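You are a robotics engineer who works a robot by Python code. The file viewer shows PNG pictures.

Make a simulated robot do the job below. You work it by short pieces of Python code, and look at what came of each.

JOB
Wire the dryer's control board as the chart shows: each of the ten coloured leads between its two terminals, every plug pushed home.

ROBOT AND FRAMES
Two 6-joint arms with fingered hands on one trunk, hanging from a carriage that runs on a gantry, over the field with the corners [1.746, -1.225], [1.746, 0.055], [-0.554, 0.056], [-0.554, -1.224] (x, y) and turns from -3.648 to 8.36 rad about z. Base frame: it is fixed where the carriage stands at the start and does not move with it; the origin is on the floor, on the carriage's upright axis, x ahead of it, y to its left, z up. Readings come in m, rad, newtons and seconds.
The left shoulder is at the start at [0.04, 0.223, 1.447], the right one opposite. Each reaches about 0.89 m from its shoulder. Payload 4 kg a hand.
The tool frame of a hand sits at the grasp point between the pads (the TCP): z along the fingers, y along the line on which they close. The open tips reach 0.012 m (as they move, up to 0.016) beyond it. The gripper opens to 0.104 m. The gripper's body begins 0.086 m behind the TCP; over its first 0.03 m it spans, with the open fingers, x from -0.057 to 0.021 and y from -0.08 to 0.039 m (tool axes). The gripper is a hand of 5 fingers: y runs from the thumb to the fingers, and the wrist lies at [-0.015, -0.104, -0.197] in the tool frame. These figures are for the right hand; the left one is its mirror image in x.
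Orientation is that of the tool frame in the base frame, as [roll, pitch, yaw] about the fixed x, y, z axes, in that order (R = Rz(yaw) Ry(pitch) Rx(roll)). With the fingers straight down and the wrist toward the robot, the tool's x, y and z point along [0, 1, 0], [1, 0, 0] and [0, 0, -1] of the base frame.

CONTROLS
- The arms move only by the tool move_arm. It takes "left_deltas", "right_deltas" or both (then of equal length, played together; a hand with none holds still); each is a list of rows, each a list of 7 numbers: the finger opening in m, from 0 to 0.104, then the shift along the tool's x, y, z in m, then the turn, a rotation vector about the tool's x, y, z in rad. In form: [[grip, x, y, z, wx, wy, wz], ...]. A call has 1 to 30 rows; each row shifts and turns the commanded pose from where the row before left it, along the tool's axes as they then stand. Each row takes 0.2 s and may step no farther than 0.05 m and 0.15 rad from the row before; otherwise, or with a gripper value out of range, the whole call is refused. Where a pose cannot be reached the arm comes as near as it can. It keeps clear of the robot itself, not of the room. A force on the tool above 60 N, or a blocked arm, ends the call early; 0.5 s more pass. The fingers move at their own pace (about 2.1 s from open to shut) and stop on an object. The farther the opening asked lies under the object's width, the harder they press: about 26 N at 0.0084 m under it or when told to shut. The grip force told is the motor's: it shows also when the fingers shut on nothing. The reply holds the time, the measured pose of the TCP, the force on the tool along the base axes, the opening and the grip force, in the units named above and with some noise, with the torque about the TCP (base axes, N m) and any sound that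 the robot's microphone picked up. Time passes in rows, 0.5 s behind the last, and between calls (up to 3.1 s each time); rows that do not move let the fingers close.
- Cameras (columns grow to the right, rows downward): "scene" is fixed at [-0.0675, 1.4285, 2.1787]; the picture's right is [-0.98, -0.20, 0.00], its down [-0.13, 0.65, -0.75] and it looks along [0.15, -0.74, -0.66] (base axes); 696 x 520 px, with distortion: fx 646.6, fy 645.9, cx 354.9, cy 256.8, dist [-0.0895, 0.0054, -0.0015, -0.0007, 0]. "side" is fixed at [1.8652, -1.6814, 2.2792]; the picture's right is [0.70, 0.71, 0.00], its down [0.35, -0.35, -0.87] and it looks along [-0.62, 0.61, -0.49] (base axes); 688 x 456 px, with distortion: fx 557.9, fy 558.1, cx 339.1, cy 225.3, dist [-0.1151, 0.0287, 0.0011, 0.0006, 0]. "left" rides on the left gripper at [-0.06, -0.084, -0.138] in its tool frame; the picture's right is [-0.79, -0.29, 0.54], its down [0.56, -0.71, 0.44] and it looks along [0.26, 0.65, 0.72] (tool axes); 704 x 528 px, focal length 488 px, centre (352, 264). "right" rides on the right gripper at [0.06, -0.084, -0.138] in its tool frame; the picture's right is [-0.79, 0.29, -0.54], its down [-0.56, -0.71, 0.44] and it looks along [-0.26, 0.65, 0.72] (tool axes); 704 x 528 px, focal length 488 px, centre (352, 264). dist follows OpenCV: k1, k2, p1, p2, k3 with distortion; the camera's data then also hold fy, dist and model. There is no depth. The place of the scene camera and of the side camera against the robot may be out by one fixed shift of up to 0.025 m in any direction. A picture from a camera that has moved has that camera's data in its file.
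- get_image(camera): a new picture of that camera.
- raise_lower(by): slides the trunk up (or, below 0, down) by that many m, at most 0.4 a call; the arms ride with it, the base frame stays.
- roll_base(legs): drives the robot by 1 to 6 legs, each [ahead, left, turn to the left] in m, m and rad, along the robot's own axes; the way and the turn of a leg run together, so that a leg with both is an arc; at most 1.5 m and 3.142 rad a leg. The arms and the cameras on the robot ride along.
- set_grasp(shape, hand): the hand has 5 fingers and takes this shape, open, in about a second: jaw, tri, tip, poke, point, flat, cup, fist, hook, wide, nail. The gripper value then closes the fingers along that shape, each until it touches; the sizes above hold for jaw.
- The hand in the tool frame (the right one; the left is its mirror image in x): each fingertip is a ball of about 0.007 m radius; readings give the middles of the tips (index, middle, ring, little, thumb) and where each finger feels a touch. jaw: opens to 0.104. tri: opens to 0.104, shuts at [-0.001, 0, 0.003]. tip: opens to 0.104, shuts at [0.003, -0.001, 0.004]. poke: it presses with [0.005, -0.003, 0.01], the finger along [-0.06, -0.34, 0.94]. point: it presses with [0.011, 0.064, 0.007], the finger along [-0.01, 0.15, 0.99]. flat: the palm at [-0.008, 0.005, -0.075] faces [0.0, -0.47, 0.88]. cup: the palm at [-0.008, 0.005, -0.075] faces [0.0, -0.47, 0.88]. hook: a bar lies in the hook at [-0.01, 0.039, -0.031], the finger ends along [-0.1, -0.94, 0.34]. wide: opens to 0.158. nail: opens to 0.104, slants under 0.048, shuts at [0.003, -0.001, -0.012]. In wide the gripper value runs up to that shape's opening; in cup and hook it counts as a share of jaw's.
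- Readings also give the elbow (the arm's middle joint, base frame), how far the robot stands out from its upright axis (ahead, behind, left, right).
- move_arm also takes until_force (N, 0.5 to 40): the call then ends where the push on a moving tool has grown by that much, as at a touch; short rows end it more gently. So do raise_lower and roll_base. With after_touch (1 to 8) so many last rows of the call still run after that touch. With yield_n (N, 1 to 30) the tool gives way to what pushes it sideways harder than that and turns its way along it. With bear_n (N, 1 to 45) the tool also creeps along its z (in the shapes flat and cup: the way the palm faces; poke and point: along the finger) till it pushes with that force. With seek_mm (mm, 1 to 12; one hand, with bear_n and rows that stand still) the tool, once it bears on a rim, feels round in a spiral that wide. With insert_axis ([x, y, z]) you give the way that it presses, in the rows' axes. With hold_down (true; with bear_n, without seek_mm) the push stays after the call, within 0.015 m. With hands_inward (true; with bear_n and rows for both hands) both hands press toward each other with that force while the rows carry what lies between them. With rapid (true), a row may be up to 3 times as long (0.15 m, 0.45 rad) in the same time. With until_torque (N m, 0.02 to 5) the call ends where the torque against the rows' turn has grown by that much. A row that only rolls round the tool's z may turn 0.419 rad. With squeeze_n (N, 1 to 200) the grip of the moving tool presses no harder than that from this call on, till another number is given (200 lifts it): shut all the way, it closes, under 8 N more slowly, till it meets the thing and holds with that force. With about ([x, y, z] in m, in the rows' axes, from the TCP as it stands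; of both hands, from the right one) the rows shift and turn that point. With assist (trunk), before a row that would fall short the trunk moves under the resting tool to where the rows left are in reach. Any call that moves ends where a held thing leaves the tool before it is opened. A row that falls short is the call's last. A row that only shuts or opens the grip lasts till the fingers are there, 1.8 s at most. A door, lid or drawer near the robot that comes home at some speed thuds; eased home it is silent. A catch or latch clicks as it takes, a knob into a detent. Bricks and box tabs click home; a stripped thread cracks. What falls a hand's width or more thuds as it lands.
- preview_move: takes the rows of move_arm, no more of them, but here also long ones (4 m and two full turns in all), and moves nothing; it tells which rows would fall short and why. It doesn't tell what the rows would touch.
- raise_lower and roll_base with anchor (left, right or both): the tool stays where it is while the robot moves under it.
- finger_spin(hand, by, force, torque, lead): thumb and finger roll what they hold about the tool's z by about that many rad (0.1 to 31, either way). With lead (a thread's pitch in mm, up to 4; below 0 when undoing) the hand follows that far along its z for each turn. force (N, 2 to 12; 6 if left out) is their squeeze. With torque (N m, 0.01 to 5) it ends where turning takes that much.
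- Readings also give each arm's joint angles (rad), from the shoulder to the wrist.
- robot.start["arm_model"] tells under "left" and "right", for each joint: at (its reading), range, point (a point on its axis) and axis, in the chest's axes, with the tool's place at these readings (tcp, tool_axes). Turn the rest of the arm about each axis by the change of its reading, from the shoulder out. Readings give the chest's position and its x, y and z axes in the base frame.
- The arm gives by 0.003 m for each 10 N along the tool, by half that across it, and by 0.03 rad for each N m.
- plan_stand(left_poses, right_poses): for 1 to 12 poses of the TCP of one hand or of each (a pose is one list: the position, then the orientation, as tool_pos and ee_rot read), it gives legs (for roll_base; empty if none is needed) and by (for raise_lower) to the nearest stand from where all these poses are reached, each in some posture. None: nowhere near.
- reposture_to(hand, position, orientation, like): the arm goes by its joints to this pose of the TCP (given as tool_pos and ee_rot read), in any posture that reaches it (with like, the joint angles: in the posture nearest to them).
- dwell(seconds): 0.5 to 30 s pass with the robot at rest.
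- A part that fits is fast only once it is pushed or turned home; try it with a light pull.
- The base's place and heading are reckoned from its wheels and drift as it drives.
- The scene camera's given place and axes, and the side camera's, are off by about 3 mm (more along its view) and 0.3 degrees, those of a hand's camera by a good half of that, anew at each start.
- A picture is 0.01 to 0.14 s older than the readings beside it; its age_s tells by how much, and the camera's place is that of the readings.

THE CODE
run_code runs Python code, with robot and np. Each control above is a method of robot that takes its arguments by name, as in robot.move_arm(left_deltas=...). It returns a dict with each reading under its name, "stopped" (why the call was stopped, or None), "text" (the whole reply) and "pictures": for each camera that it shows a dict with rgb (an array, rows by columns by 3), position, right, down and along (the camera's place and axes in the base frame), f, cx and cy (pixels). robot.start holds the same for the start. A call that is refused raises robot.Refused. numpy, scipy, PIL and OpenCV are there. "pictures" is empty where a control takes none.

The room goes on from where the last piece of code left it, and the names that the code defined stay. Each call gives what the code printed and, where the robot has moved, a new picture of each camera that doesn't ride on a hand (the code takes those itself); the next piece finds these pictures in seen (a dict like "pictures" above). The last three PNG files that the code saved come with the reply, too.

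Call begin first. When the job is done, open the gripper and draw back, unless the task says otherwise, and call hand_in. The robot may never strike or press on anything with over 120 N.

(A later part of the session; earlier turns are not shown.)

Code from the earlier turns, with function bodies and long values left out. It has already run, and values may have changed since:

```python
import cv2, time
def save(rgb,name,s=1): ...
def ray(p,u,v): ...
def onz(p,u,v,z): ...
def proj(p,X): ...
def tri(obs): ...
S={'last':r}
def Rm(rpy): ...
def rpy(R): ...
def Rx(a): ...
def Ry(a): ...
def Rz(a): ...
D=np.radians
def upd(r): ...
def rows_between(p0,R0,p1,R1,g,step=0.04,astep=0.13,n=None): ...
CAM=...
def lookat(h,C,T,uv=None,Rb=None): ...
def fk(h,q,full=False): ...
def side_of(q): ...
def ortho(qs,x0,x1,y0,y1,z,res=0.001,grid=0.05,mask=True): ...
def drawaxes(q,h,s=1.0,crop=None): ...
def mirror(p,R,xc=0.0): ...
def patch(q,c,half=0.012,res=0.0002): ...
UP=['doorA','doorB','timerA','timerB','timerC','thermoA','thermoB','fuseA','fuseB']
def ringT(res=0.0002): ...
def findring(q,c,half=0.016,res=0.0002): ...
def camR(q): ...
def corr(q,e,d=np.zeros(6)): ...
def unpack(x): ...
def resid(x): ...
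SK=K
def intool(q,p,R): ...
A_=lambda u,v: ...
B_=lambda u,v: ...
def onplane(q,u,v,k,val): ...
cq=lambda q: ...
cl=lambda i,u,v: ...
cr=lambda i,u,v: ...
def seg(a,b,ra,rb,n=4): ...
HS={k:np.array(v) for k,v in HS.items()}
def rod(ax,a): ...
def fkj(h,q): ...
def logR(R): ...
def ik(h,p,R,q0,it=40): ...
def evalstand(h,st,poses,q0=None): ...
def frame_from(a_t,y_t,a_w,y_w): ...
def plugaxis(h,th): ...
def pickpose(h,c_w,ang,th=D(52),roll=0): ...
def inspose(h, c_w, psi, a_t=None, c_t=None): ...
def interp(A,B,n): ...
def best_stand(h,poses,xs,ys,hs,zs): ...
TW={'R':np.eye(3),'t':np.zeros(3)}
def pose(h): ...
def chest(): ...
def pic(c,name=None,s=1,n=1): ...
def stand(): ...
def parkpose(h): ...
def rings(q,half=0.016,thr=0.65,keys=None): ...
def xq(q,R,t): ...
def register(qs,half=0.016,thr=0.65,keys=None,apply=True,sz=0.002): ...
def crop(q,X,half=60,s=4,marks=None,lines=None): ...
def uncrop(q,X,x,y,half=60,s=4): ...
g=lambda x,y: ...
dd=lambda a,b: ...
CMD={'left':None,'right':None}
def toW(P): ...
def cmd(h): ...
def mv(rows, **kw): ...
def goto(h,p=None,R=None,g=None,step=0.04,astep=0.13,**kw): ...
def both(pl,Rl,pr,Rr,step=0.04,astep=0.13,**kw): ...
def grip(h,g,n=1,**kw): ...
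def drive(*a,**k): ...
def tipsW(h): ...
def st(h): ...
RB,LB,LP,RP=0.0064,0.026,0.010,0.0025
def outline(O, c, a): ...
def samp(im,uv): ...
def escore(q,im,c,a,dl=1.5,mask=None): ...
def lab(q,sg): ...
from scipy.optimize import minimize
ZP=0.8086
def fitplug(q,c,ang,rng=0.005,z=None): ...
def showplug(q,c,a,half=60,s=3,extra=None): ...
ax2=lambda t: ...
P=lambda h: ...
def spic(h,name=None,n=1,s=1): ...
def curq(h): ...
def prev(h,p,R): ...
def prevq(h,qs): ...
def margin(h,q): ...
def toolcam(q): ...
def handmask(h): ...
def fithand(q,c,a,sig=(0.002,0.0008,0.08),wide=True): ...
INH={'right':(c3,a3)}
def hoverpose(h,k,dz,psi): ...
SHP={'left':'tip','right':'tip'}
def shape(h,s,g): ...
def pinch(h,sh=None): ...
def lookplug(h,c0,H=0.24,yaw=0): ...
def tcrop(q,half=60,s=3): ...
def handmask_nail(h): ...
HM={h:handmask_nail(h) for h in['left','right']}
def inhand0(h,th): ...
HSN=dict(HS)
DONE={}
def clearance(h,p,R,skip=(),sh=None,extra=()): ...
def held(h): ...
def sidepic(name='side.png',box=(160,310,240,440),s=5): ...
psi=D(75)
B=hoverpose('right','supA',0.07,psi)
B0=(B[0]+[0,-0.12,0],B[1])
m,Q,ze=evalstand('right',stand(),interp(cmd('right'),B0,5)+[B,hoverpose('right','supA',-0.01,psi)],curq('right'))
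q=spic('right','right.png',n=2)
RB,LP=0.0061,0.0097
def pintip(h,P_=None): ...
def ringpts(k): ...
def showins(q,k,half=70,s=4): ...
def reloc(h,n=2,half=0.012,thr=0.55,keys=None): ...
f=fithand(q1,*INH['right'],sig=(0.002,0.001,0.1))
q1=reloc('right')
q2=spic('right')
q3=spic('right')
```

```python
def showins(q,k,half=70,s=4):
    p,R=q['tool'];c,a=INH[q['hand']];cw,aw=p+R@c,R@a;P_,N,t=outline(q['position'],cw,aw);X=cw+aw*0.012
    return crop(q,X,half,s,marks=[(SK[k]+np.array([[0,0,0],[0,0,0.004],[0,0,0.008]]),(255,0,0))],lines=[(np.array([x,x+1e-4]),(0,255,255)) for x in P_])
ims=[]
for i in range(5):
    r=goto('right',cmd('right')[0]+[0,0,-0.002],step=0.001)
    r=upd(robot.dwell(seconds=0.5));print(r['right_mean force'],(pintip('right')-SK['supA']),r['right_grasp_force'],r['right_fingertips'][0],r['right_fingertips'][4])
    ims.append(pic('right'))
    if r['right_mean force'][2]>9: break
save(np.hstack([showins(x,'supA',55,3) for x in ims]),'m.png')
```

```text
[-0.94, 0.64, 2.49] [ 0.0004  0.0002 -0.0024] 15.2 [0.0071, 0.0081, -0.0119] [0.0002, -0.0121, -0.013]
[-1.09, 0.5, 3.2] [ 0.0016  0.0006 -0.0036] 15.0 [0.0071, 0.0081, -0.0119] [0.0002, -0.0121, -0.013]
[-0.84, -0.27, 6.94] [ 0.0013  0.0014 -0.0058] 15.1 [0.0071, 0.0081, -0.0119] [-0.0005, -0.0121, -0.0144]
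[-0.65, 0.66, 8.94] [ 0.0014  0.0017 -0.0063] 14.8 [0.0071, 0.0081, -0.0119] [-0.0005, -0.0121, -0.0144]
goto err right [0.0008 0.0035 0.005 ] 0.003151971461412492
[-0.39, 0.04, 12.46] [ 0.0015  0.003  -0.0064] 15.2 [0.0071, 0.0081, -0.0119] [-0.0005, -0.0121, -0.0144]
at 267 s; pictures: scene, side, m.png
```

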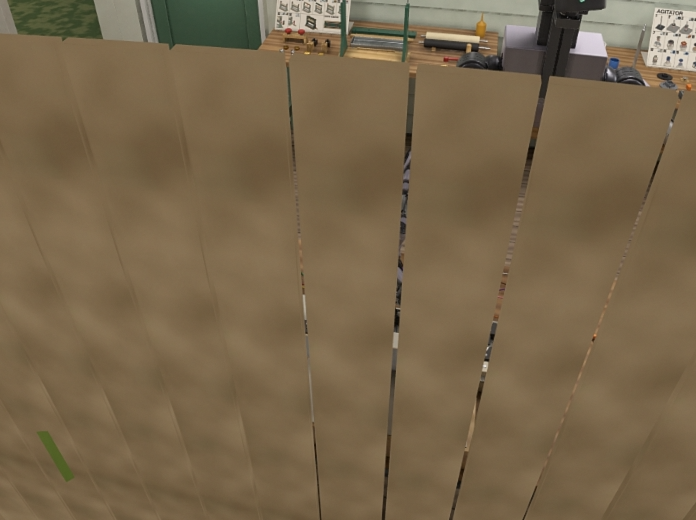

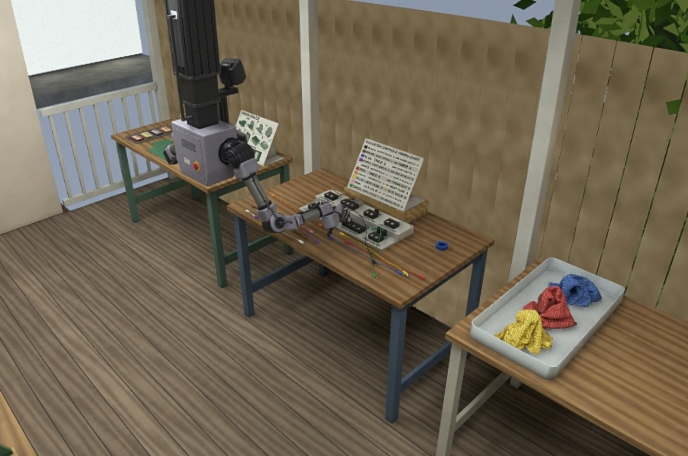

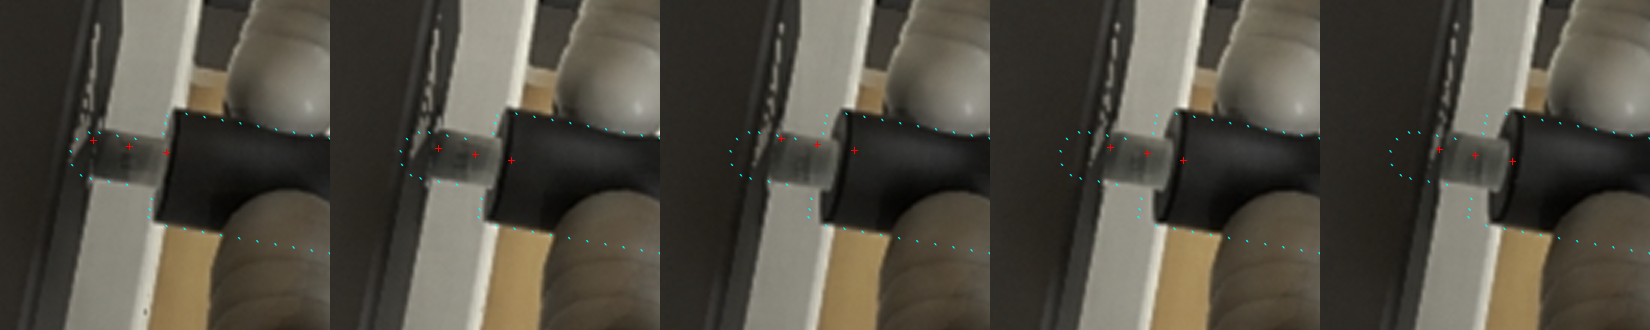

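```python
def force(h,t=0.5): return np.array(upd(robot.dwell(seconds=t))[h+'_mean force'])
def rel(h,d,step=0.001,**kw): return goto(h,cmd(h)[0]+np.array(d,float),step=step,**kw)
def los(h,k):
    p,R=pose(h);v=SK[k]-(p+R@CAM[h]['pc']);v[2]=0;v/=np.linalg.norm(v);return v,np.cross([0,0,1],v)
u,w=los('right','supA');print(u,w)
ims=[]
rel('right',[0,0,0.004]);print(force('right'));ims.append(pic('right'))
for i in range(3):
    rel('right',-0.0015*u);F=force('right');print(F,F@u,F@w,pintip('right')-SK['supA']);ims.append(pic('right'))
save(np.hstack([showins(x,'supA',55,4) for x in ims]),'m.png')
```

```text
[-0.1917  0.9815  0.    ] [-0.9815 -0.1917  0.    ]
[0.23 0.24 5.29]
[0.28 2.24 3.82] 2.14479248340987 -0.7041769686013047 [ 0.0018  0.0004 -0.006 ]
[0.39 3.   5.62] 2.8696146941832184 -0.9578160089118135 [ 0.0032 -0.     -0.006 ]
[0.03 2.88 5.69] 2.8208455928227 -0.581489588430222 [ 0.0012 -0.0009 -0.006 ]
at 273 s; pictures: scene, side, m.png
```

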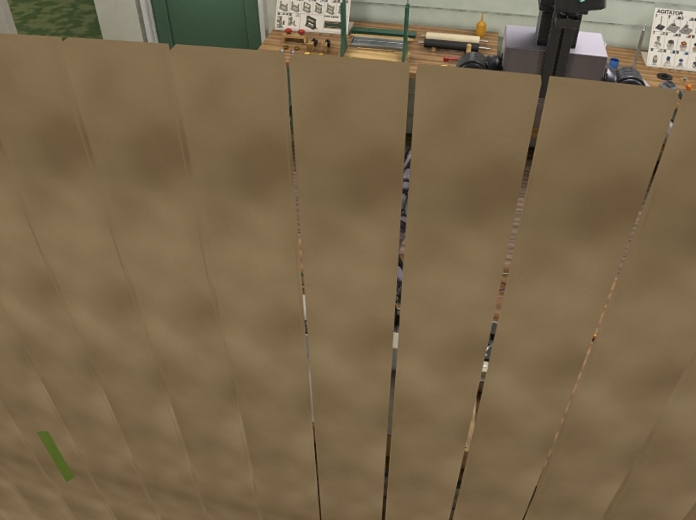

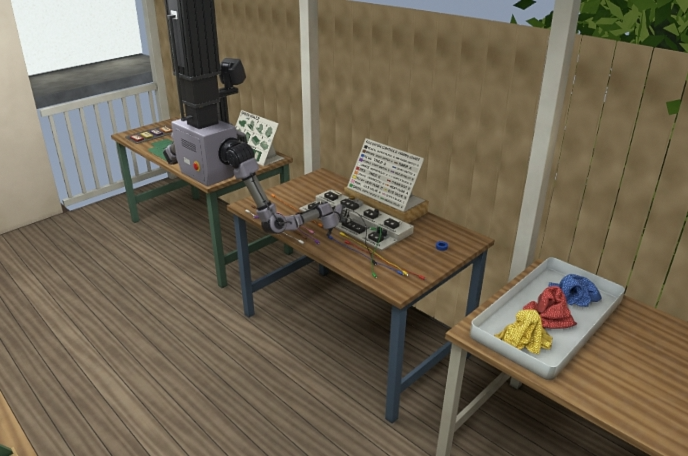

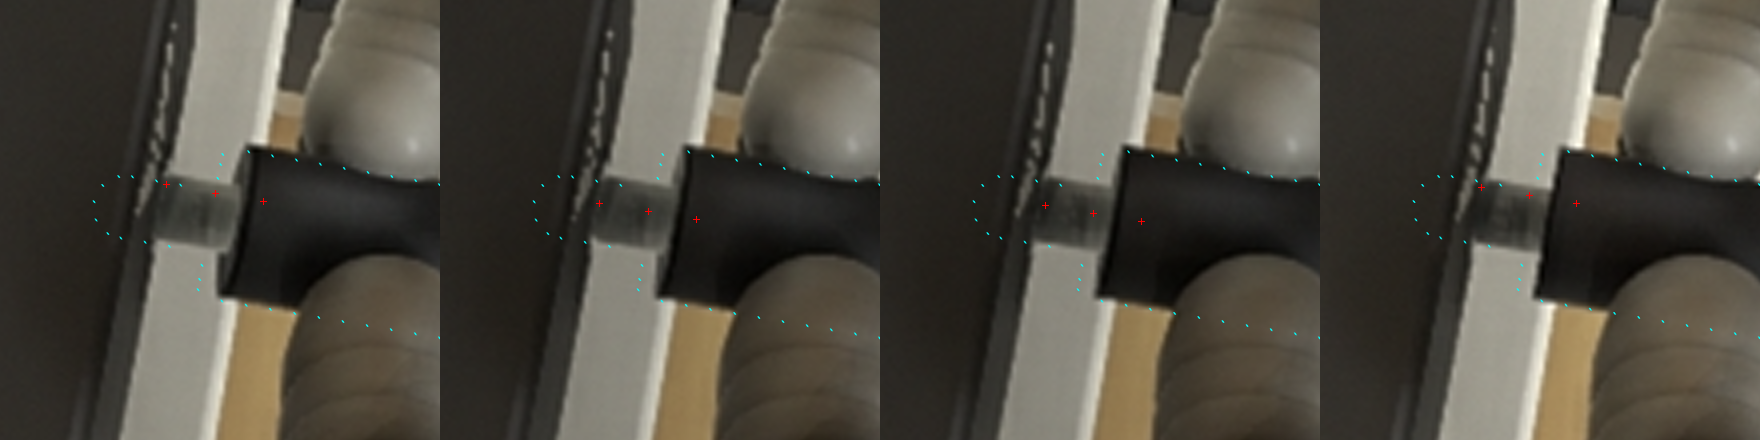

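```python
ims=[]
rel('right',0.001*u);F=force('right');print(F)
for i in range(6):
    rel('right',np.array([0,0,-0.0015])+np.array([F[0],F[1],0])*0.0003-0.0004*u)
    F=force('right');r=S['last'];print(F,round(F@u,1),round(F@w,1),pintip('right')-SK['supA'],r['right_grasp_force']);ims.append(pic('right'))
    if F[2]>15: break
save(np.hstack([showins(x,'supA',55,3) for x in ims]),'m.png')
```

```text
[0.82 1.52 3.56]
[-0.4   1.74  7.64] 1.8 0.1 [ 0.0017 -0.0007 -0.0068] 14.9
[-0.97  1.19  9.27] 1.4 0.7 [ 0.003  -0.0005 -0.0073] 14.5
[-0.4   0.49 10.8 ] 0.6 0.3 [ 0.0029 -0.0003 -0.0076] 14.7
[-0.56  0.69 11.35] 0.8 0.4 [ 0.0024  0.0004 -0.0079] 14.6
[0.15 1.28 8.23] 1.2 -0.4 [ 0.0014 -0.0003 -0.0117] 14.6
[0.14 1.22 8.8 ] 1.2 -0.4 [ 0.0033 -0.0006 -0.0125] 15.2
at 281 s; pictures: scene, side, m.png
```

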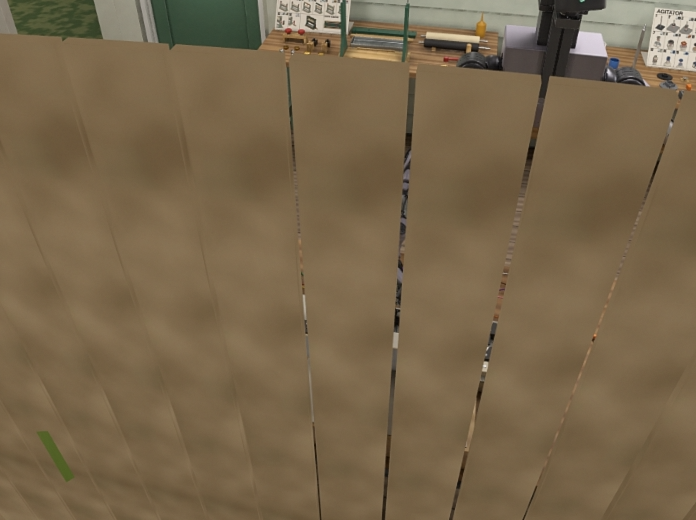

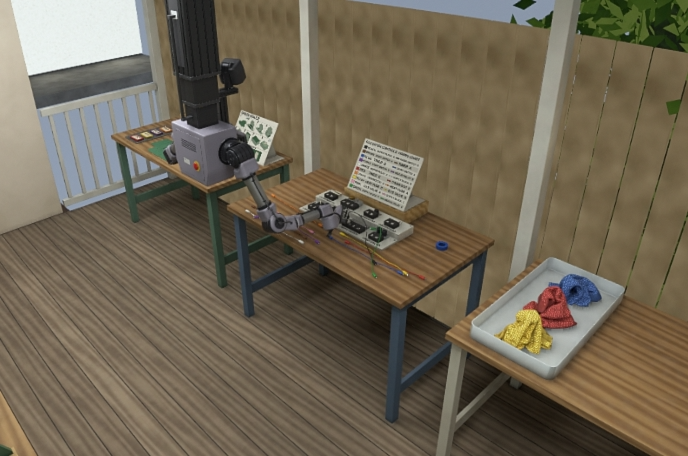

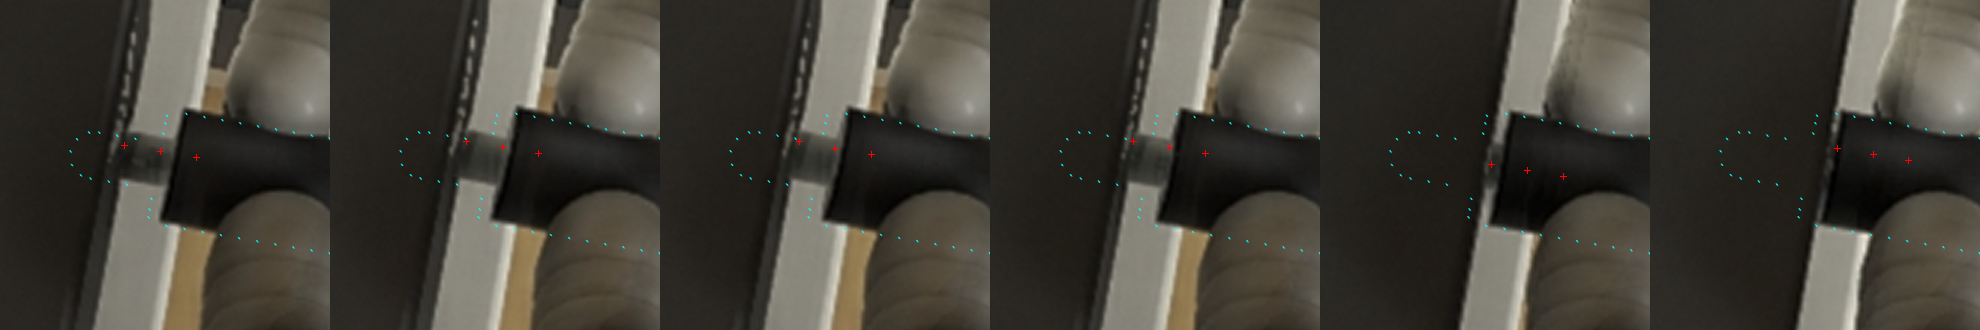

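```python
ims=[]
for i in range(3):
    rel('right',np.array([0,0,-0.0013])+np.array([F[0],F[1],0])*0.0003-0.0003*u)
    F=force('right');r=S['last'];print(F,round(F@u,1),round(F@w,1),pintip('right')-SK['supA'],r['right_grasp_force']);ims.append(pic('right'))
    if F[2]>15: break
rel('right',[0,0,0.006]);print(force('right'))
grip('right',0.022,2);st('right')
ims.append(spic('right'))
rel('right',[0,0,0.008],step=0.004);ims.append(spic('right'))
save(np.hstack([crop(x,SK['supA']+[0,0,0.006],55,3) for x in ims]),'m.png')
print(S['last']['text'])
```

```text
[-0.68 -0.28 11.84] -0.1 0.7 [ 0.0036 -0.0003 -0.0131] 14.5
[-0.45 -1.42 15.26] -1.3 0.7 [ 0.0022 -0.0018 -0.0137] 14.6
[0.91 1.85 2.44]
  F [0.2, -0.6, 0.5] w 0.0222 gf 0.0 tips [0.0072, 0.0172, -0.0117] [-0.0001, -0.0189, -0.0129] []
time_s: 289.5
left_tool_pos: [-0.6693, 0.0189, 1.0768]
left_ee_rot: [3.139, 0.003, -3.136]
left_wrist_force: [0.3, -0.3, 1.1]
left_mean force: [0.21, 0.11, 0.19]
left_ft_torque: [0.0, 0.0, -0.02]
left_gripper_width: 0.031
left_grasp_force: 0.1
left_shape: tip
left_fingertips: [[-0.0072, 0.0209, 0.004], [0.01, -0.0038, -0.0473], [0.0261, -0.0061, -0.0556], [0.0421, -0.0098, -0.0623], [0.0001, -0.0232, 0.0038]]
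left_joint angles: [0.061, 0.906, 0.0, 2.344, 0.716, -1.531, 0.583]
left_elbow: [-0.7841, -0.3476, 1.12]
right_tool_pos: [0.063, 0.1734, 0.851]
right_ee_rot: [2.73, 1.082, -2.275]
right_wrist_force: [0.2, -0.1, -1.1]
right_mean force: [0.25, -0.16, 0.15]
right_ft_torque: [0.0, 0.01, 0.01]
right_gripper_width: 0.0222
right_grasp_force: 0.0
right_shape: nail
right_fingertips: [[0.0072, 0.0172, -0.0117], [-0.0101, -0.0033, -0.0479], [-0.0258, -0.0076, -0.0544], [-0.0417, -0.0095, -0.0622], [-0.0001, -0.0189, -0.0129]]
right_joint angles: [0.077, 0.41, 0.0, 1.473, 1.494, -0.487, -2.276]
right_elbow: [0.0688, -0.3324, 1.0203]
trunk travel left (down, up): [-0.583, 0.217]
robot x, y, heading: [-0.2893, -0.4362, 1.578]
stands out: [0.608, 0.094, 0.576, 0.471]
chest position: [-0.2889, -0.4295, 1.3308]
chest axes: [[-0.0044, 1.0, 0.0], [-1.0, -0.0044, 0.0], [0.0, 0.0, 1.0]]
at 290 s; pictures: scene, side, m.png
```

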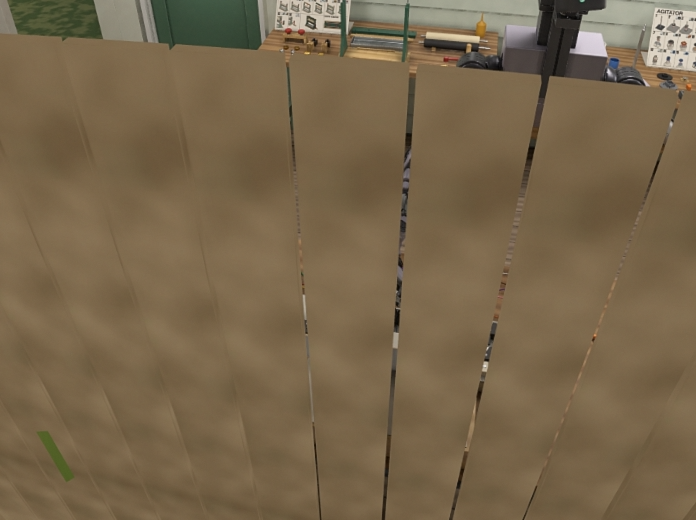

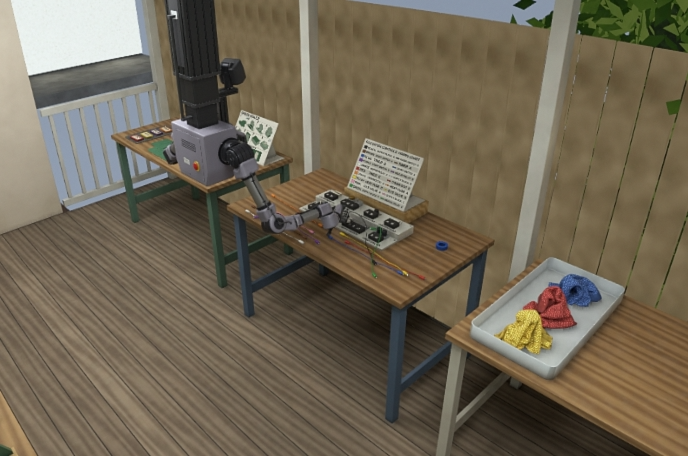

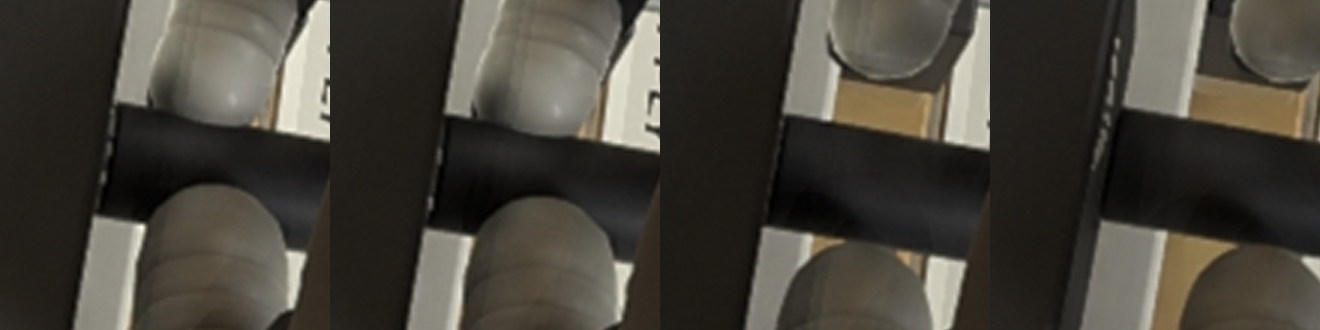

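```python
DONE['supA']='black'
def leandir(h):
    R=cmd(h)[1];v=-R@pinch(h)[3];v[2]=0;return v/np.linalg.norm(v)
rel('right',leandir('right')*0.025+[0,0,0.012],step=0.008,until_force=4)
rel('right',leandir('right')*0.05+[0,0,0.06],step=0.015,until_force=4)
qend=spic('right','right.png')
def outline2(O,c,a):
    v=c-O;v/=np.linalg.norm(v);n=np.cross(a,v);n/=np.linalg.norm(n);m=np.cross(n,a)
    P=[];N=[];W=[]
    for s in(1,-1):
        for t in np.linspace(-0.011,0.012,14): P.append(c+a*t+s*RB*n);N.append(s*n);W.append(1)
        for t in np.linspace(0.0155,0.0195,3): P.append(c+a*t+s*RP*n);N.append(s*n);W.append(0.7)
    e=c+a*LB/2;f=-((e-O)@a)/np.linalg.norm(e-O)
    for ph in [-1.25,-1.05,-0.85,-0.65,-0.45,-0.25,-0.08,0.08,0.25,0.45,0.65,0.85,1.05,1.25]:
        P.append(e+RB*(np.sin(ph)*n-np.cos(ph)*m));N.append(a);W.append(1)
    for ph in [-1.25,-1.05,-0.85,-0.65,-0.5,0.5,0.65,0.85,1.05,1.25]:
        P.append(e+RB*(np.sin(ph)*n+(1 if f>0 else -1)*np.cos(ph)*m));N.append(a);W.append(1)
    b=c+a*(LB/2+LP-RP);w=np.cross(v,n)*np.sign(np.cross(v,n)@a)
    for ph in np.linspace(-1.2,1.2,7): d=np.cos(ph)*w+np.sin(ph)*n;P.append(b+RP*d);N.append(d);W.append(0.7)
    return np.array(P),np.array(N),np.array(W),f
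def lab2(q,sg):
    im=cv2.cvtColor(np.asarray(q['rgb']).astype(np.float32)/255,cv2.COLOR_RGB2LAB)*np.float32([1.6,1.3,1.3])
    return cv2.GaussianBlur(im,(0,0),sg)
def sampf(im,uv):
    from scipy.ndimage import map_coordinates
    return np.stack([map_coordinates(im[:,:,k],[uv[:,1],uv[:,0]],order=1,mode='nearest') for k in range(3)],1)
def fithand(q,c,a,sig=(0.002,0.001,0.12),verbose=True):
    h=q['hand'];t=toolcam(q);im=lab2(q,0.5);imb=lab2(q,1.5);y=pinch(h)[2]
    e1=np.cross(y,a);e1/=np.linalg.norm(e1);e2=np.cross(a,e1)
    P0,_,W,_=outline2(t['position'],c,a);W=W*(samp(HM[h].astype(np.float32),proj(t,P0))>0.5)
    def ca(v):
        aa=a+e1*v[3]/20+e2*v[4]/20;return c+(a*v[0]+e1*v[1]+e2*v[2])/1e3,aa/np.linalg.norm(aa)
    def f(v,im,dl):
        cc,aa=ca(v);P,N,_,_=outline2(t['position'],cc,aa);uv=proj(t,P);n=proj(t,P+N*1e-4)-uv;n/=np.linalg.norm(n,axis=1)[:,None]
        s=sampf(im,np.vstack([uv+dl*n,uv-dl*n]));g=np.linalg.norm(s[:len(P)]-s[len(P):],axis=1)
        pri=(v[0]/1e3/sig[0])**2+(v[1]/1e3/sig[1])**2+(v[2]/1e3/sig[1])**2+((v[3]/20)**2+(v[4]/20)**2)/sig[2]**2
        return -(np.log(g+3)@W)/W.sum()+0.015*pri
    best=None
    for x0 in [np.array([i,j,0,k,l]) for i,j,k,l in[(0,0,0,0),(1.5,0,0,0),(-1.5,0,0,0),(0,0,2.5,1),(0,0,-2.5,-1.),(0,0,2,-1),(0,0,-2,1)]]:
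        x0=x0.astype(float)
        for I,dl,s in[(imb,2,0.8),(im,0.8,0.4)]:
            o=minimize(f,x0,args=(I,dl),method='Nelder-Mead',options=dict(initial_simplex=np.vstack([x0,x0+s*np.eye(5)]),xatol=0.04,fatol=1e-3));x0=o.x
        if best is None or o.fun<best.fun: best=o
    cc,aa=ca(best.x)
    if verbose: print('  inhand d(ax,in,y)',best.x[:3].round(1),'ang',np.degrees(best.x[3:]/20).round(1),'score',round(-best.fun,2),'face',round(np.degrees(outline2(t['position'],cc,aa)[3]),1),'c',(cc*1e3).round(1),'a',aa.round(3))
    return cc,aa
def showhand(q,c,a,half=55,s=5):
    t=toolcam(q);P,N,W,f=outline2(t['position'],c,a);X=c+a*0.006;im=crop(t,X,half,s)
    u,v=np.round(proj(t,X)[0]).astype(int)
    for x in (proj(t,P)-[u-half,v-half])*s+(s-1)/2: cv2.circle(im,tuple(np.round(x).astype(int)),1,(0,255,255),-1)
    return im
c_,a_=np.array([0.0038,-0.0028,-0.0103]),plugaxis('right',D(62))
t0=time.time();TST=[q,q1,q2];F=[fithand(x,c_,a_) for x in TST];print(time.time()-t0)
save(np.hstack([showhand(x,*f) for x,f in zip(TST,F)]),'m.png')
```

```text
inhand d(ax,in,y) [ 0.8 -0.2 -0.6] ang [ 4.2 -0.2] score 3.78 face 2.0 c [ 4.2 -3.5 -9.8] a [ 0.882 -0.245  0.403]
  inhand d(ax,in,y) [-0.2  0.1 -0.2] ang [ 1.6 -0.6] score 3.48 face 0.1 c [  3.6  -3.  -10.5] a [ 0.86  -0.249  0.445]
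  inhand d(ax,in,y) [-0.2  0.1 -0.3] ang [ 1.5 -0.7] score 3.51 face 0.1 c [  3.6  -3.  -10.5] a [ 0.859 -0.251  0.445]
7.685533285140991
at 295 s; pictures: scene, side, right.png, m.png
```

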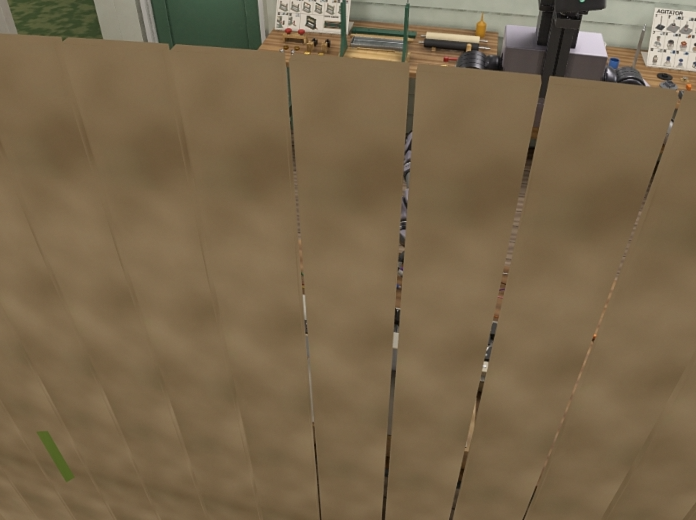

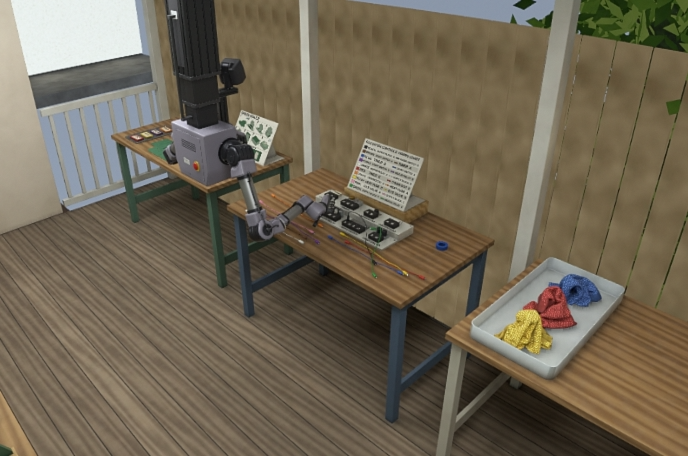

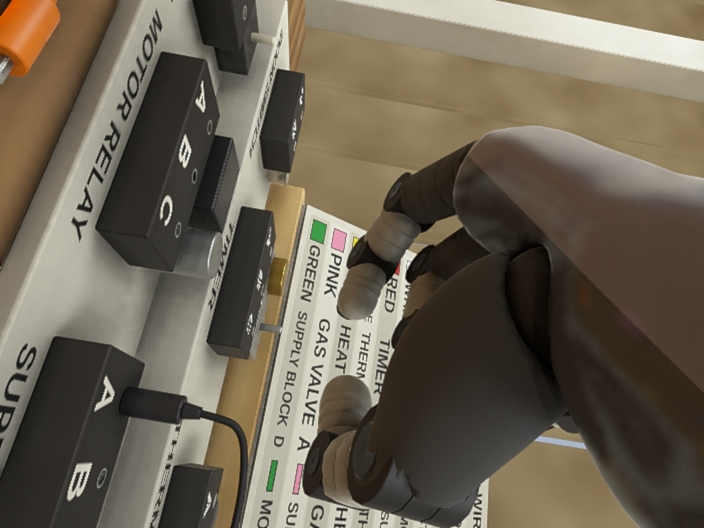

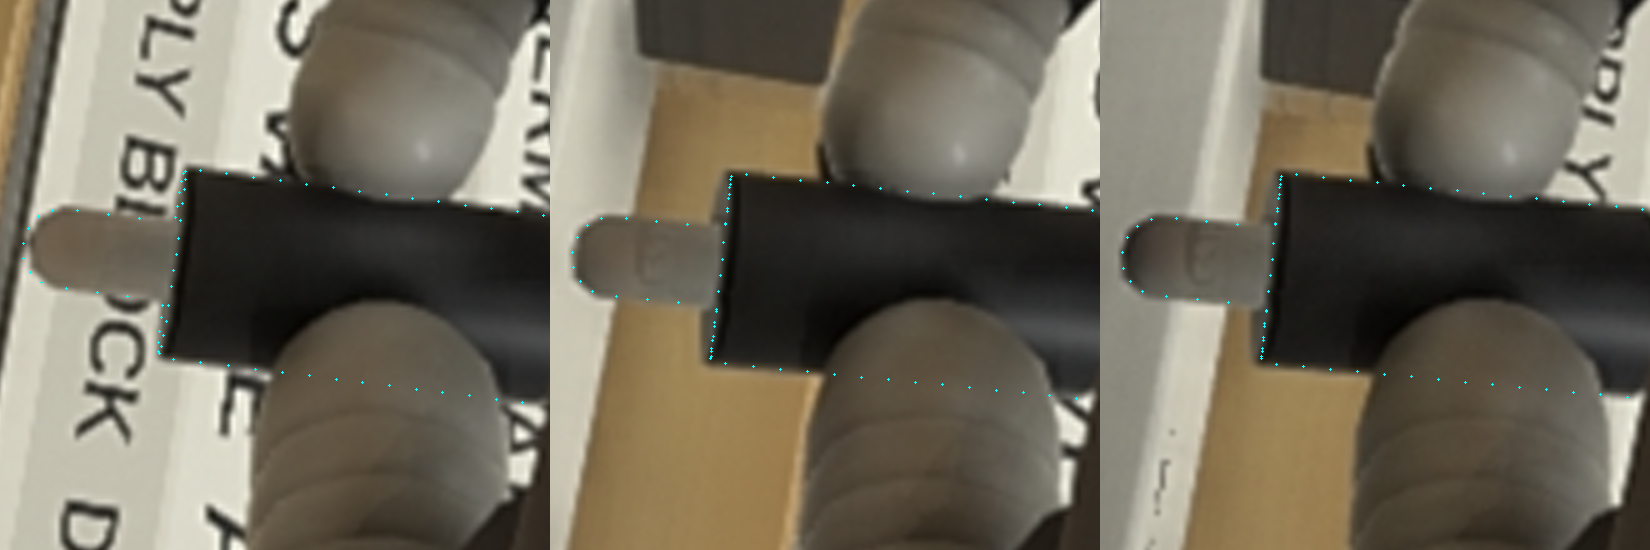

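```python
from scipy.special import erf
def faceangle(q,c,a):
    t=toolcam(q);O=t['position'];e=c+a*LB/2;v=e-O;v/=np.linalg.norm(v);n=np.cross(a,v);n/=np.linalg.norm(n);ap=np.cross(v,n);ap*=np.sign(ap@a)
    ys=np.linspace(-0.93,0.93,31)*RB;ss=np.arange(-2.4,2.21,0.15)*1e-3   # s>0: toward the rear
    Y,Sg=np.meshgrid(ys,ss,indexing='ij');X=e+Y.reshape(-1,1)*n-Sg.reshape(-1,1)*ap
    im=np.asarray(q['rgb']).astype(np.float32);I=sampf(im,proj(t,X)).reshape(len(ys),len(ss),3)
    keep=abs(abs(ys)-RP)>0.0003;I=I[keep];y=ys[keep][:,None];sq=np.sqrt(1-(y/RB)**2);inpin=abs(y)<RP
    step=lambda x:0.5+0.5*erf(x/0.00036)
    def cost(s0,k,sl):
        b=s0+sl*y;near=b+k*sq;kk=max(k,0);far=np.where(inpin,b+kk*np.sqrt(np.maximum(RP**2-y**2,0))/RB,b-kk*sq);far=np.minimum(far,near)
        B3=step(ss-near);B1=1-step(ss-far);B2=1-B1-B3;B4=np.exp(-((ss-near-0.0002)/0.0004)**2)
        A=np.stack([B1,B3],2);Pm=np.linalg.solve(A.transpose(0,2,1)@A+1e-6*np.eye(2),A.transpose(0,2,1))
        rs=lambda Z:Z-A@(Pm@Z)
        # the face's colour is common to all rows
        G=rs(np.stack([B2,B4],2));Ir=rs(I);w=np.ones(len(y))
        for it in range(2):
            Gw=(G*w[:,None,None]).reshape(-1,2);x=np.linalg.solve(Gw.T@Gw+np.diag([1e-3,3.]),Gw.T@(Ir*w[:,None,None]).reshape(-1,3))
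            ee=((Ir-G@x)**2).mean((1,2));w=1/np.sqrt(ee+6);w/=w.mean()
        return np.log(ee+6).mean()
    ks=np.radians(np.arange(-16,16.1,2));best=[]
    for ang in ks:
        k=RB*np.sin(ang);g=[(cost(s0,k,0),s0) for s0 in np.arange(-1.0,1.01,0.2)*1e-3];best.append(min(g)+(ang,))
    c0_,s0,ang=min(best);x0=np.array([s0*1e3,ang*10,0])
    o=minimize(lambda x:cost(x[0]/1e3,RB*np.sin(x[1]/10),x[2]/10),x0,method='Nelder-Mead',options=dict(initial_simplex=np.vstack([x0,x0+0.15*np.eye(3)]),xatol=0.01,fatol=1e-4))
    return o.x[1]/10,o.x[0]/1e3,[round(b[0],2) for b in best]
for x,f in zip(TST+[q3],F+[F[-1]]):
    t0=time.time();fa,s0,b=faceangle(x,*f);print(round(np.degrees(fa),1),round(s0*1e3,2),np.array(b),round(time.time()-t0,1))
```

```text
3.6 0.01 [6.01 5.81 5.57 5.47 5.34 5.19 5.11 5.02 4.97 4.75 4.65 5.17 5.62 5.91 6.07 6.25 6.58] 0.2
5.7 -0.34 [5.3  5.17 5.07 4.91 4.71 4.63 4.54 4.39 4.21 3.45 3.44 3.21 3.81 4.33 4.78 5.28 5.68] 0.2
6.3 -0.39 [5.3  5.11 5.03 4.86 4.66 4.59 4.52 4.44 4.38 4.06 3.85 3.84 4.14 4.32 4.48 4.83 5.19] 0.1
1.8 -1.06 [4.91 4.79 4.67 4.56 4.47 4.32 4.17 4.09 4.07 3.97 4.1  4.17 4.72 5.01 5.19 5.34 5.42] 0.1
at 295 s; pictures: none, as the robot has not moved
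```

```python
def fithand(q,c,a,sig=(0.002,0.001,0.12),verbose=True):
    h=q['hand'];t=toolcam(q);im=lab2(q,0.5);imb=lab2(q,1.5);y=pinch(h)[2]
    e1=np.cross(y,a);e1/=np.linalg.norm(e1);e2=np.cross(a,e1)
    P0,_,W,_=outline2(t['position'],c,a);W=W*(samp(HM[h].astype(np.float32),proj(t,P0))>0.5);W[48:58]=0
    def ca(v):
        aa=a+e1*v[3]/20+e2*v[4]/20;return c+(a*v[0]+e1*v[1]+e2*v[2])/1e3,aa/np.linalg.norm(aa)
    def f(v,im,dl,meas=None):
        cc,aa=ca(v);P,N,_,fa=outline2(t['position'],cc,aa);uv=proj(t,P);n=proj(t,P+N*1e-4)-uv;n/=np.linalg.norm(n,axis=1)[:,None]
        s=sampf(im,np.vstack([uv+dl*n,uv-dl*n]));g=np.linalg.norm(s[:len(P)]-s[len(P):],axis=1)
        pri=(v[0]/1e3/sig[0])**2+(v[1]/1e3/sig[1])**2+(v[2]/1e3/sig[1])**2+((v[3]/20)**2+(v[4]/20)**2)/sig[2]**2
        if meas is not None: pri+=((fa-meas[0])/D(0.6))**2+(((proj(t,cc+aa*LB/2)[0]-meas[1])@meas[2])/0.25)**2
        return -(np.log(g+3)@W)/W.sum()+0.015*pri
    NM=lambda x0,s,*args:minimize(f,x0,args=args,method='Nelder-Mead',options=dict(initial_simplex=np.vstack([x0,x0+s*np.eye(5)]),xatol=0.04,fatol=1e-3))
    best=None
    for x0 in [np.array([i,j,0,k,l],float) for i,j,k,l in[(0,0,0,0),(2,0,0,0),(-2,0,0,0),(0,0,2.5,1),(0,0,-2.5,-1.)]]:
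        o=NM(NM(x0,0.8,imb,2).x,0.4,im,0.8)
        if best is None or o.fun<best.fun: best=o
    cc,aa=ca(best.x);fa,s0,_=faceangle(q,cc,aa)
    e=proj(t,cc+aa*(LB/2-s0))[0];d=proj(t,cc+aa*0.02)[0]-proj(t,cc)[0];meas=(fa,e,d/np.linalg.norm(d))
    best=NM(NM(best.x,0.6,im,1.0,meas).x,0.3,im,0.8,meas);cc,aa=ca(best.x)
    if verbose: print('  inhand d(ax,in,y)',best.x[:3].round(1),'ang',np.degrees(best.x[3:]/20).round(1),'score',round(-best.fun,2),'face',round(np.degrees(fa),1),'c',(cc*1e3).round(1),'a',aa.round(3))
    return cc,aa
F=[fithand(x,c_,a_) for x in TST]
INH['right']=(c_,a_)
def openclear(h,B,k,nb,op=0.009):
    # finger clearance to a neighbour plug, shut and opened
    out=[]
    for o in (0,op):
        best=[]
        for part in['tips','index','thumb','curl','palm']:
            v=HSN[part].copy()
            if part=='tips': v[:,1]+=[o*.8,-o*.7]
            if part=='index': v[:4,1]+=o*0.6
            if part=='thumb': v[:4,1]-=o*0.6
            c=(v[:,:3]*([1,1,1] if h=='right' else [-1,1,1]))@B[1].T+B[0];s=SK[k]+[nb,0,0];dxy=np.linalg.norm(c[:,:2]-s[:2],axis=1)
            m=min((np.hypot(np.maximum(dxy-RB,0),np.maximum(c[:,2]-s[2]-0.026,0))-v[:,3]).min(),(np.hypot(np.maximum(dxy-0.003,0),np.maximum(c[:,2]-s[2]-0.04,0))-v[:,3]).min())
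            best.append((round(m*1e3),part))
        out.append(min(best))
    return out
for ps in [-20,0,10,20,30,40,50,60,70,80,90,100,110,120,135]:
    B=hoverpose('right','supB',-0.012,D(ps));print(ps,'left',openclear('right',B,'supB',-0.032),'right',openclear('right',B,'supB',0.032))
save(np.hstack([showhand(x,*f,45,4) for x,f in zip(TST,F)]),'m.png')
```

```text
inhand d(ax,in,y) [ 0.8 -0.2 -0.6] ang [ 5.6 -0.8] score 3.72 face 3.6 c [ 4.2 -3.5 -9.8] a [ 0.888 -0.258  0.38 ]
  inhand d(ax,in,y) [ 0.3 -0.5  0.1] ang [ 6.5 -3.1] score 3.52 face 5.7 c [ 3.8 -2.7 -9.7] a [ 0.882 -0.297  0.365]
  inhand d(ax,in,y) [ 0.3 -0.4  0. ] ang [ 6.6 -3.3] score 3.52 face 5.9 c [ 3.8 -2.8 -9.8] a [ 0.882 -0.3    0.363]
-20 left [(8, 'thumb'), (10, 'curl')] right [(18, 'tips'), (19, 'tips')]
0 left [(8, 'curl'), (8, 'curl')] right [(21, 'tips'), (24, 'tips')]
10 left [(8, 'curl'), (8, 'curl')] right [(19, 'tips'), (21, 'tips')]
20 left [(8, 'curl'), (8, 'curl')] right [(18, 'tips'), (19, 'tips')]
30 left [(7, 'curl'), (7, 'curl')] right [(16, 'tips'), (16, 'tips')]
40 left [(2, 'index'), (4, 'curl')] right [(14, 'tips'), (13, 'tips')]
50 left [(-3, 'index'), (0, 'index')] right [(12, 'tips'), (10, 'tips')]
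60 left [(-8, 'index'), (-4, 'index')] right [(10, 'thumb'), (7, 'tips')]
70 left [(-8, 'index'), (-8, 'index')] right [(5, 'thumb'), (4, 'tips')]
80 left [(-8, 'index'), (-8, 'index')] right [(0, 'thumb'), (0, 'thumb')]
90 left [(-7, 'index'), (-8, 'index')] right [(-6, 'thumb'), (-5, 'thumb')]
100 left [(-2, 'index'), (-3, 'index')] right [(-10, 'thumb'), (-10, 'thumb')]
110 left [(3, 'index'), (3, 'index')] right [(-10, 'thumb'), (-10, 'thumb')]
120 left [(8, 'index'), (6, 'tips')] right [(-10, 'thumb'), (-7, 'thumb')]
135 left [(13, 'tips'), (11, 'tips')] right [(-5, 'thumb'), (0, 'thumb')]
at 295 s; pictures: m.png
```

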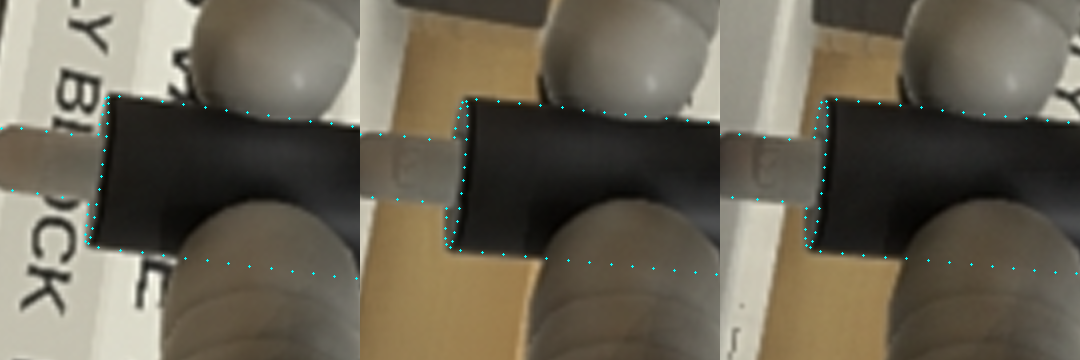

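```python
HSN['stalk']=np.array(seg((0.02,-0.075,-0.148),(0.055,-0.09,-0.152),.007,.007,3));HS['stalk']=HSN['stalk']
SHP['left']='nail'
INH['right']=(np.array([0.0038,-0.0028,-0.0100]),plugaxis('right',D(62)));INH['left']=(np.array([-0.0038,-0.0028,-0.0100]),plugaxis('left',D(62)))
LOW=[k for k in SK if k not in UP]
def losclear(h,k,B,ex):
    O=B[0]+B[1]@CAM[h]['pc'];v=SK[k]-O;L=np.linalg.norm(v[:2]);v=v[:2]/L;m=1
    for n in ex:
        d=SK[n][:2]-O[:2];t=d@v
        if n!=k and 0<t<L: m=min(m,abs(d[0]*v[1]-d[1]*v[0]))
    return round(m*1e3)
for k in UP:
    for h,sg in[('right',1),('left',-1)]:
        o=[]
        for ps in [0,15,30,45,55,65,75,85]:
            B=hoverpose(h,k,-0.013,D(ps*sg));cl=clearance(h,*B,extra=LOW);cl={a:b for a,b in cl.items() if a in('cam','stalk','palm','wrist')}
            o.append('%d:%d/%d'%(ps,min(cl.values())[0],min(99,losclear(h,k,B,LOW))))
        print(k,h[0],' '.join(o))
for th in [66,62,58,55]:
    A=pickpose('right',[0.3,-0.05,ZP],np.pi,th=D(th));print(th,clearance('right',*A))
SHP['left']='tip'
```

```text
doorA r 0:49/99 15:49/86 30:44/61 45:28/32 55:22/12 65:23/9 75:21/1 85:24/20
doorA l 0:7/62 15:-13/21 30:5/21 45:22/20 55:22/1 65:23/9 75:21/12 85:31/32
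doorB r 0:35/92 15:35/65 30:29/35 45:18/2 55:21/12 65:23/9 75:28/30 85:17/32
doorB l 0:8/62 15:-13/21 30:5/5 45:18/32 55:26/30 65:23/9 75:21/12 85:17/2
timerA r 0:4/64 15:-15/24 30:4/18 45:23/23 55:22/2 65:23/13 75:21/8 85:17/1
timerA l 0:14/90 15:-16/63 30:16/32 45:18/1 55:22/8 65:23/13 75:21/2 85:25/23
timerB r 0:3/87 15:-15/59 30:22/27 45:18/7 55:22/2 65:23/13 75:21/8 85:20/29
timerB l 0:14/67 15:-16/29 30:3/12 45:24/29 55:22/8 65:23/13 75:21/2 85:17/7
timerC r 0:3/74 15:14/39 30:7/1 45:18/7 55:22/2 65:23/19 75:23/40 85:17/21
timerC l 0:14/67 15:-16/29 30:3/12 45:18/21 55:26/40 65:23/19 75:21/2 85:17/7
thermoA r 0:7/90 15:-17/63 30:18/31 45:18/2 55:21/7 65:23/14 75:21/3 85:17/6
thermoA l 0:9/88 15:-9/60 30:25/28 45:18/6 55:21/3 65:23/14 75:21/7 85:17/2
thermoB r 0:7/76 15:7/42 30:9/5 45:18/2 55:21/7 65:23/14 75:21/3 85:26/24
thermoB l 0:9/60 15:-9/81 30:6/54 45:24/24 55:21/3 65:23/14 75:21/7 85:17/2
fuseA r 0:14/69 15:-15/31 30:3/9 45:23/42 55:22/22 65:23/1 75:21/12 85:19/10
fuseA l 0:35/95 15:35/71 30:32/42 45:19/10 55:21/12 65:23/1 75:24/22 85:20/42
fuseB r 0:14/96 15:-15/72 30:15/43 45:19/12 55:21/10 65:23/1 75:23/20 85:36/40
fuseB l 0:49/99 15:49/92 30:46/68 45:32/40 55:22/20 65:23/1 75:21/10 85:19/12
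66 {'tips': (-1, 'table'), 'index': (4, 'table'), 'thumb': (5, 'table'), 'curl': (4, 'table'), 'palm': (42, 'table'), 'cam': (144, 'table'), 'wrist': (80, 'table'), 'stalk': (136, 'table')}
62 {'tips': (-1, 'table'), 'index': (4, 'table'), 'thumb': (5, 'table'), 'curl': (0, 'table'), 'palm': (36, 'table'), 'cam': (145, 'table'), 'wrist': (76, 'table'), 'stalk': (134, 'table')}
58 {'tips': (-1, 'table'), 'index': (3, 'table'), 'thumb': (5, 'table'), 'curl': (-3, 'table'), 'palm': (31, 'table'), 'cam': (145, 'table'), 'wrist': (72, 'table'), 'stalk': (131, 'table')}
55 {'tips': (-1, 'table'), 'index': (3, 'table'), 'thumb': (5, 'table'), 'curl': (-5, 'table'), 'palm': (27, 'table'), 'cam': (145, 'table'), 'wrist': (68, 'table'), 'stalk': (129, 'table')}
at 295 s; pictures: none, as the robot has not moved
```

```python
def park(h):
    p,R=cmd(h)
    if p[2]<1.0: goto(h,[p[0],p[1],1.0],step=0.03)
    B=parkpose(h);t=prev(h,*B)
    if 'every' not in t: print('park:',t);return
    goto(h,*B)
park('right')
print(drive(0.62,-0.5))
shape('left','nail',0.022)
def handmask_full(h):
    m=np.ones((528,704),np.uint8)
    cv2.fillPoly(m,[np.array([(704,170),(620,140),(540,120),(475,130),(385,178),(340,265),(333,310),(360,325),(392,305),(375,375),(325,368),(310,430),(297,490),(400,528),(704,528)])],0)
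    return m if h=='right' else m[:,::-1].copy()
MASKS={h:handmask_full(h) for h in['left','right']}
def survey(h,pts,H=0.3):
    V=[]
    for x,y in pts:
        B=lookat(h,[x,y-0.03,ZP+H],[x,y,ZP],uv=(190,260) if h=='right' else (514,260));t=prev(h,*B)
        if 'every' not in t: print(x,y,t);continue
        goto(h,*B);V.append(spic(h))
    return V
V=survey('left',[(0.55,0.02),(0.4,0.0),(0.25,0.0),(0.22,0.15)],0.32)
T=register(V[-1]);V=[xq(v,*T) for v in V]
save(ortho(V,0.0,0.7,-0.17,0.3,ZP,res=0.0006),'ortho.png')
```

```text
[ 0.6434 -0.4913  1.5961  1.3307]
0.55 0.02 left hand would fall short: row 2, 3, 4 (row 2: joint 5 at its end (1 is at the shoulder); short by 0.021 m and 0.052 rad; no clear posture reaches the last pose from here; it does with the tool turned by [0.0, 0.227, -0.122] rad about the base axes; with assist the robot looks for a place from which the rows are in reach)
0.4 0.0 left hand would fall short: row 2 (row 2: joint 5 at its end (1 is at the shoulder); short by 0.034 m and 0.122 rad; the last pose is in reach with the trunk moved by 0.05 m; with assist the robot looks for a place from which the rows are in reach)
register ['thermoB', 'fuseA', 'gasA', 'gasB', 'supB', 'supD', 'motorA'] corr mm/mrad [ 0.7  0.6 -0.5  3.2] maxres 0.86
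at 312 s; pictures: scene, side, ortho.png
```

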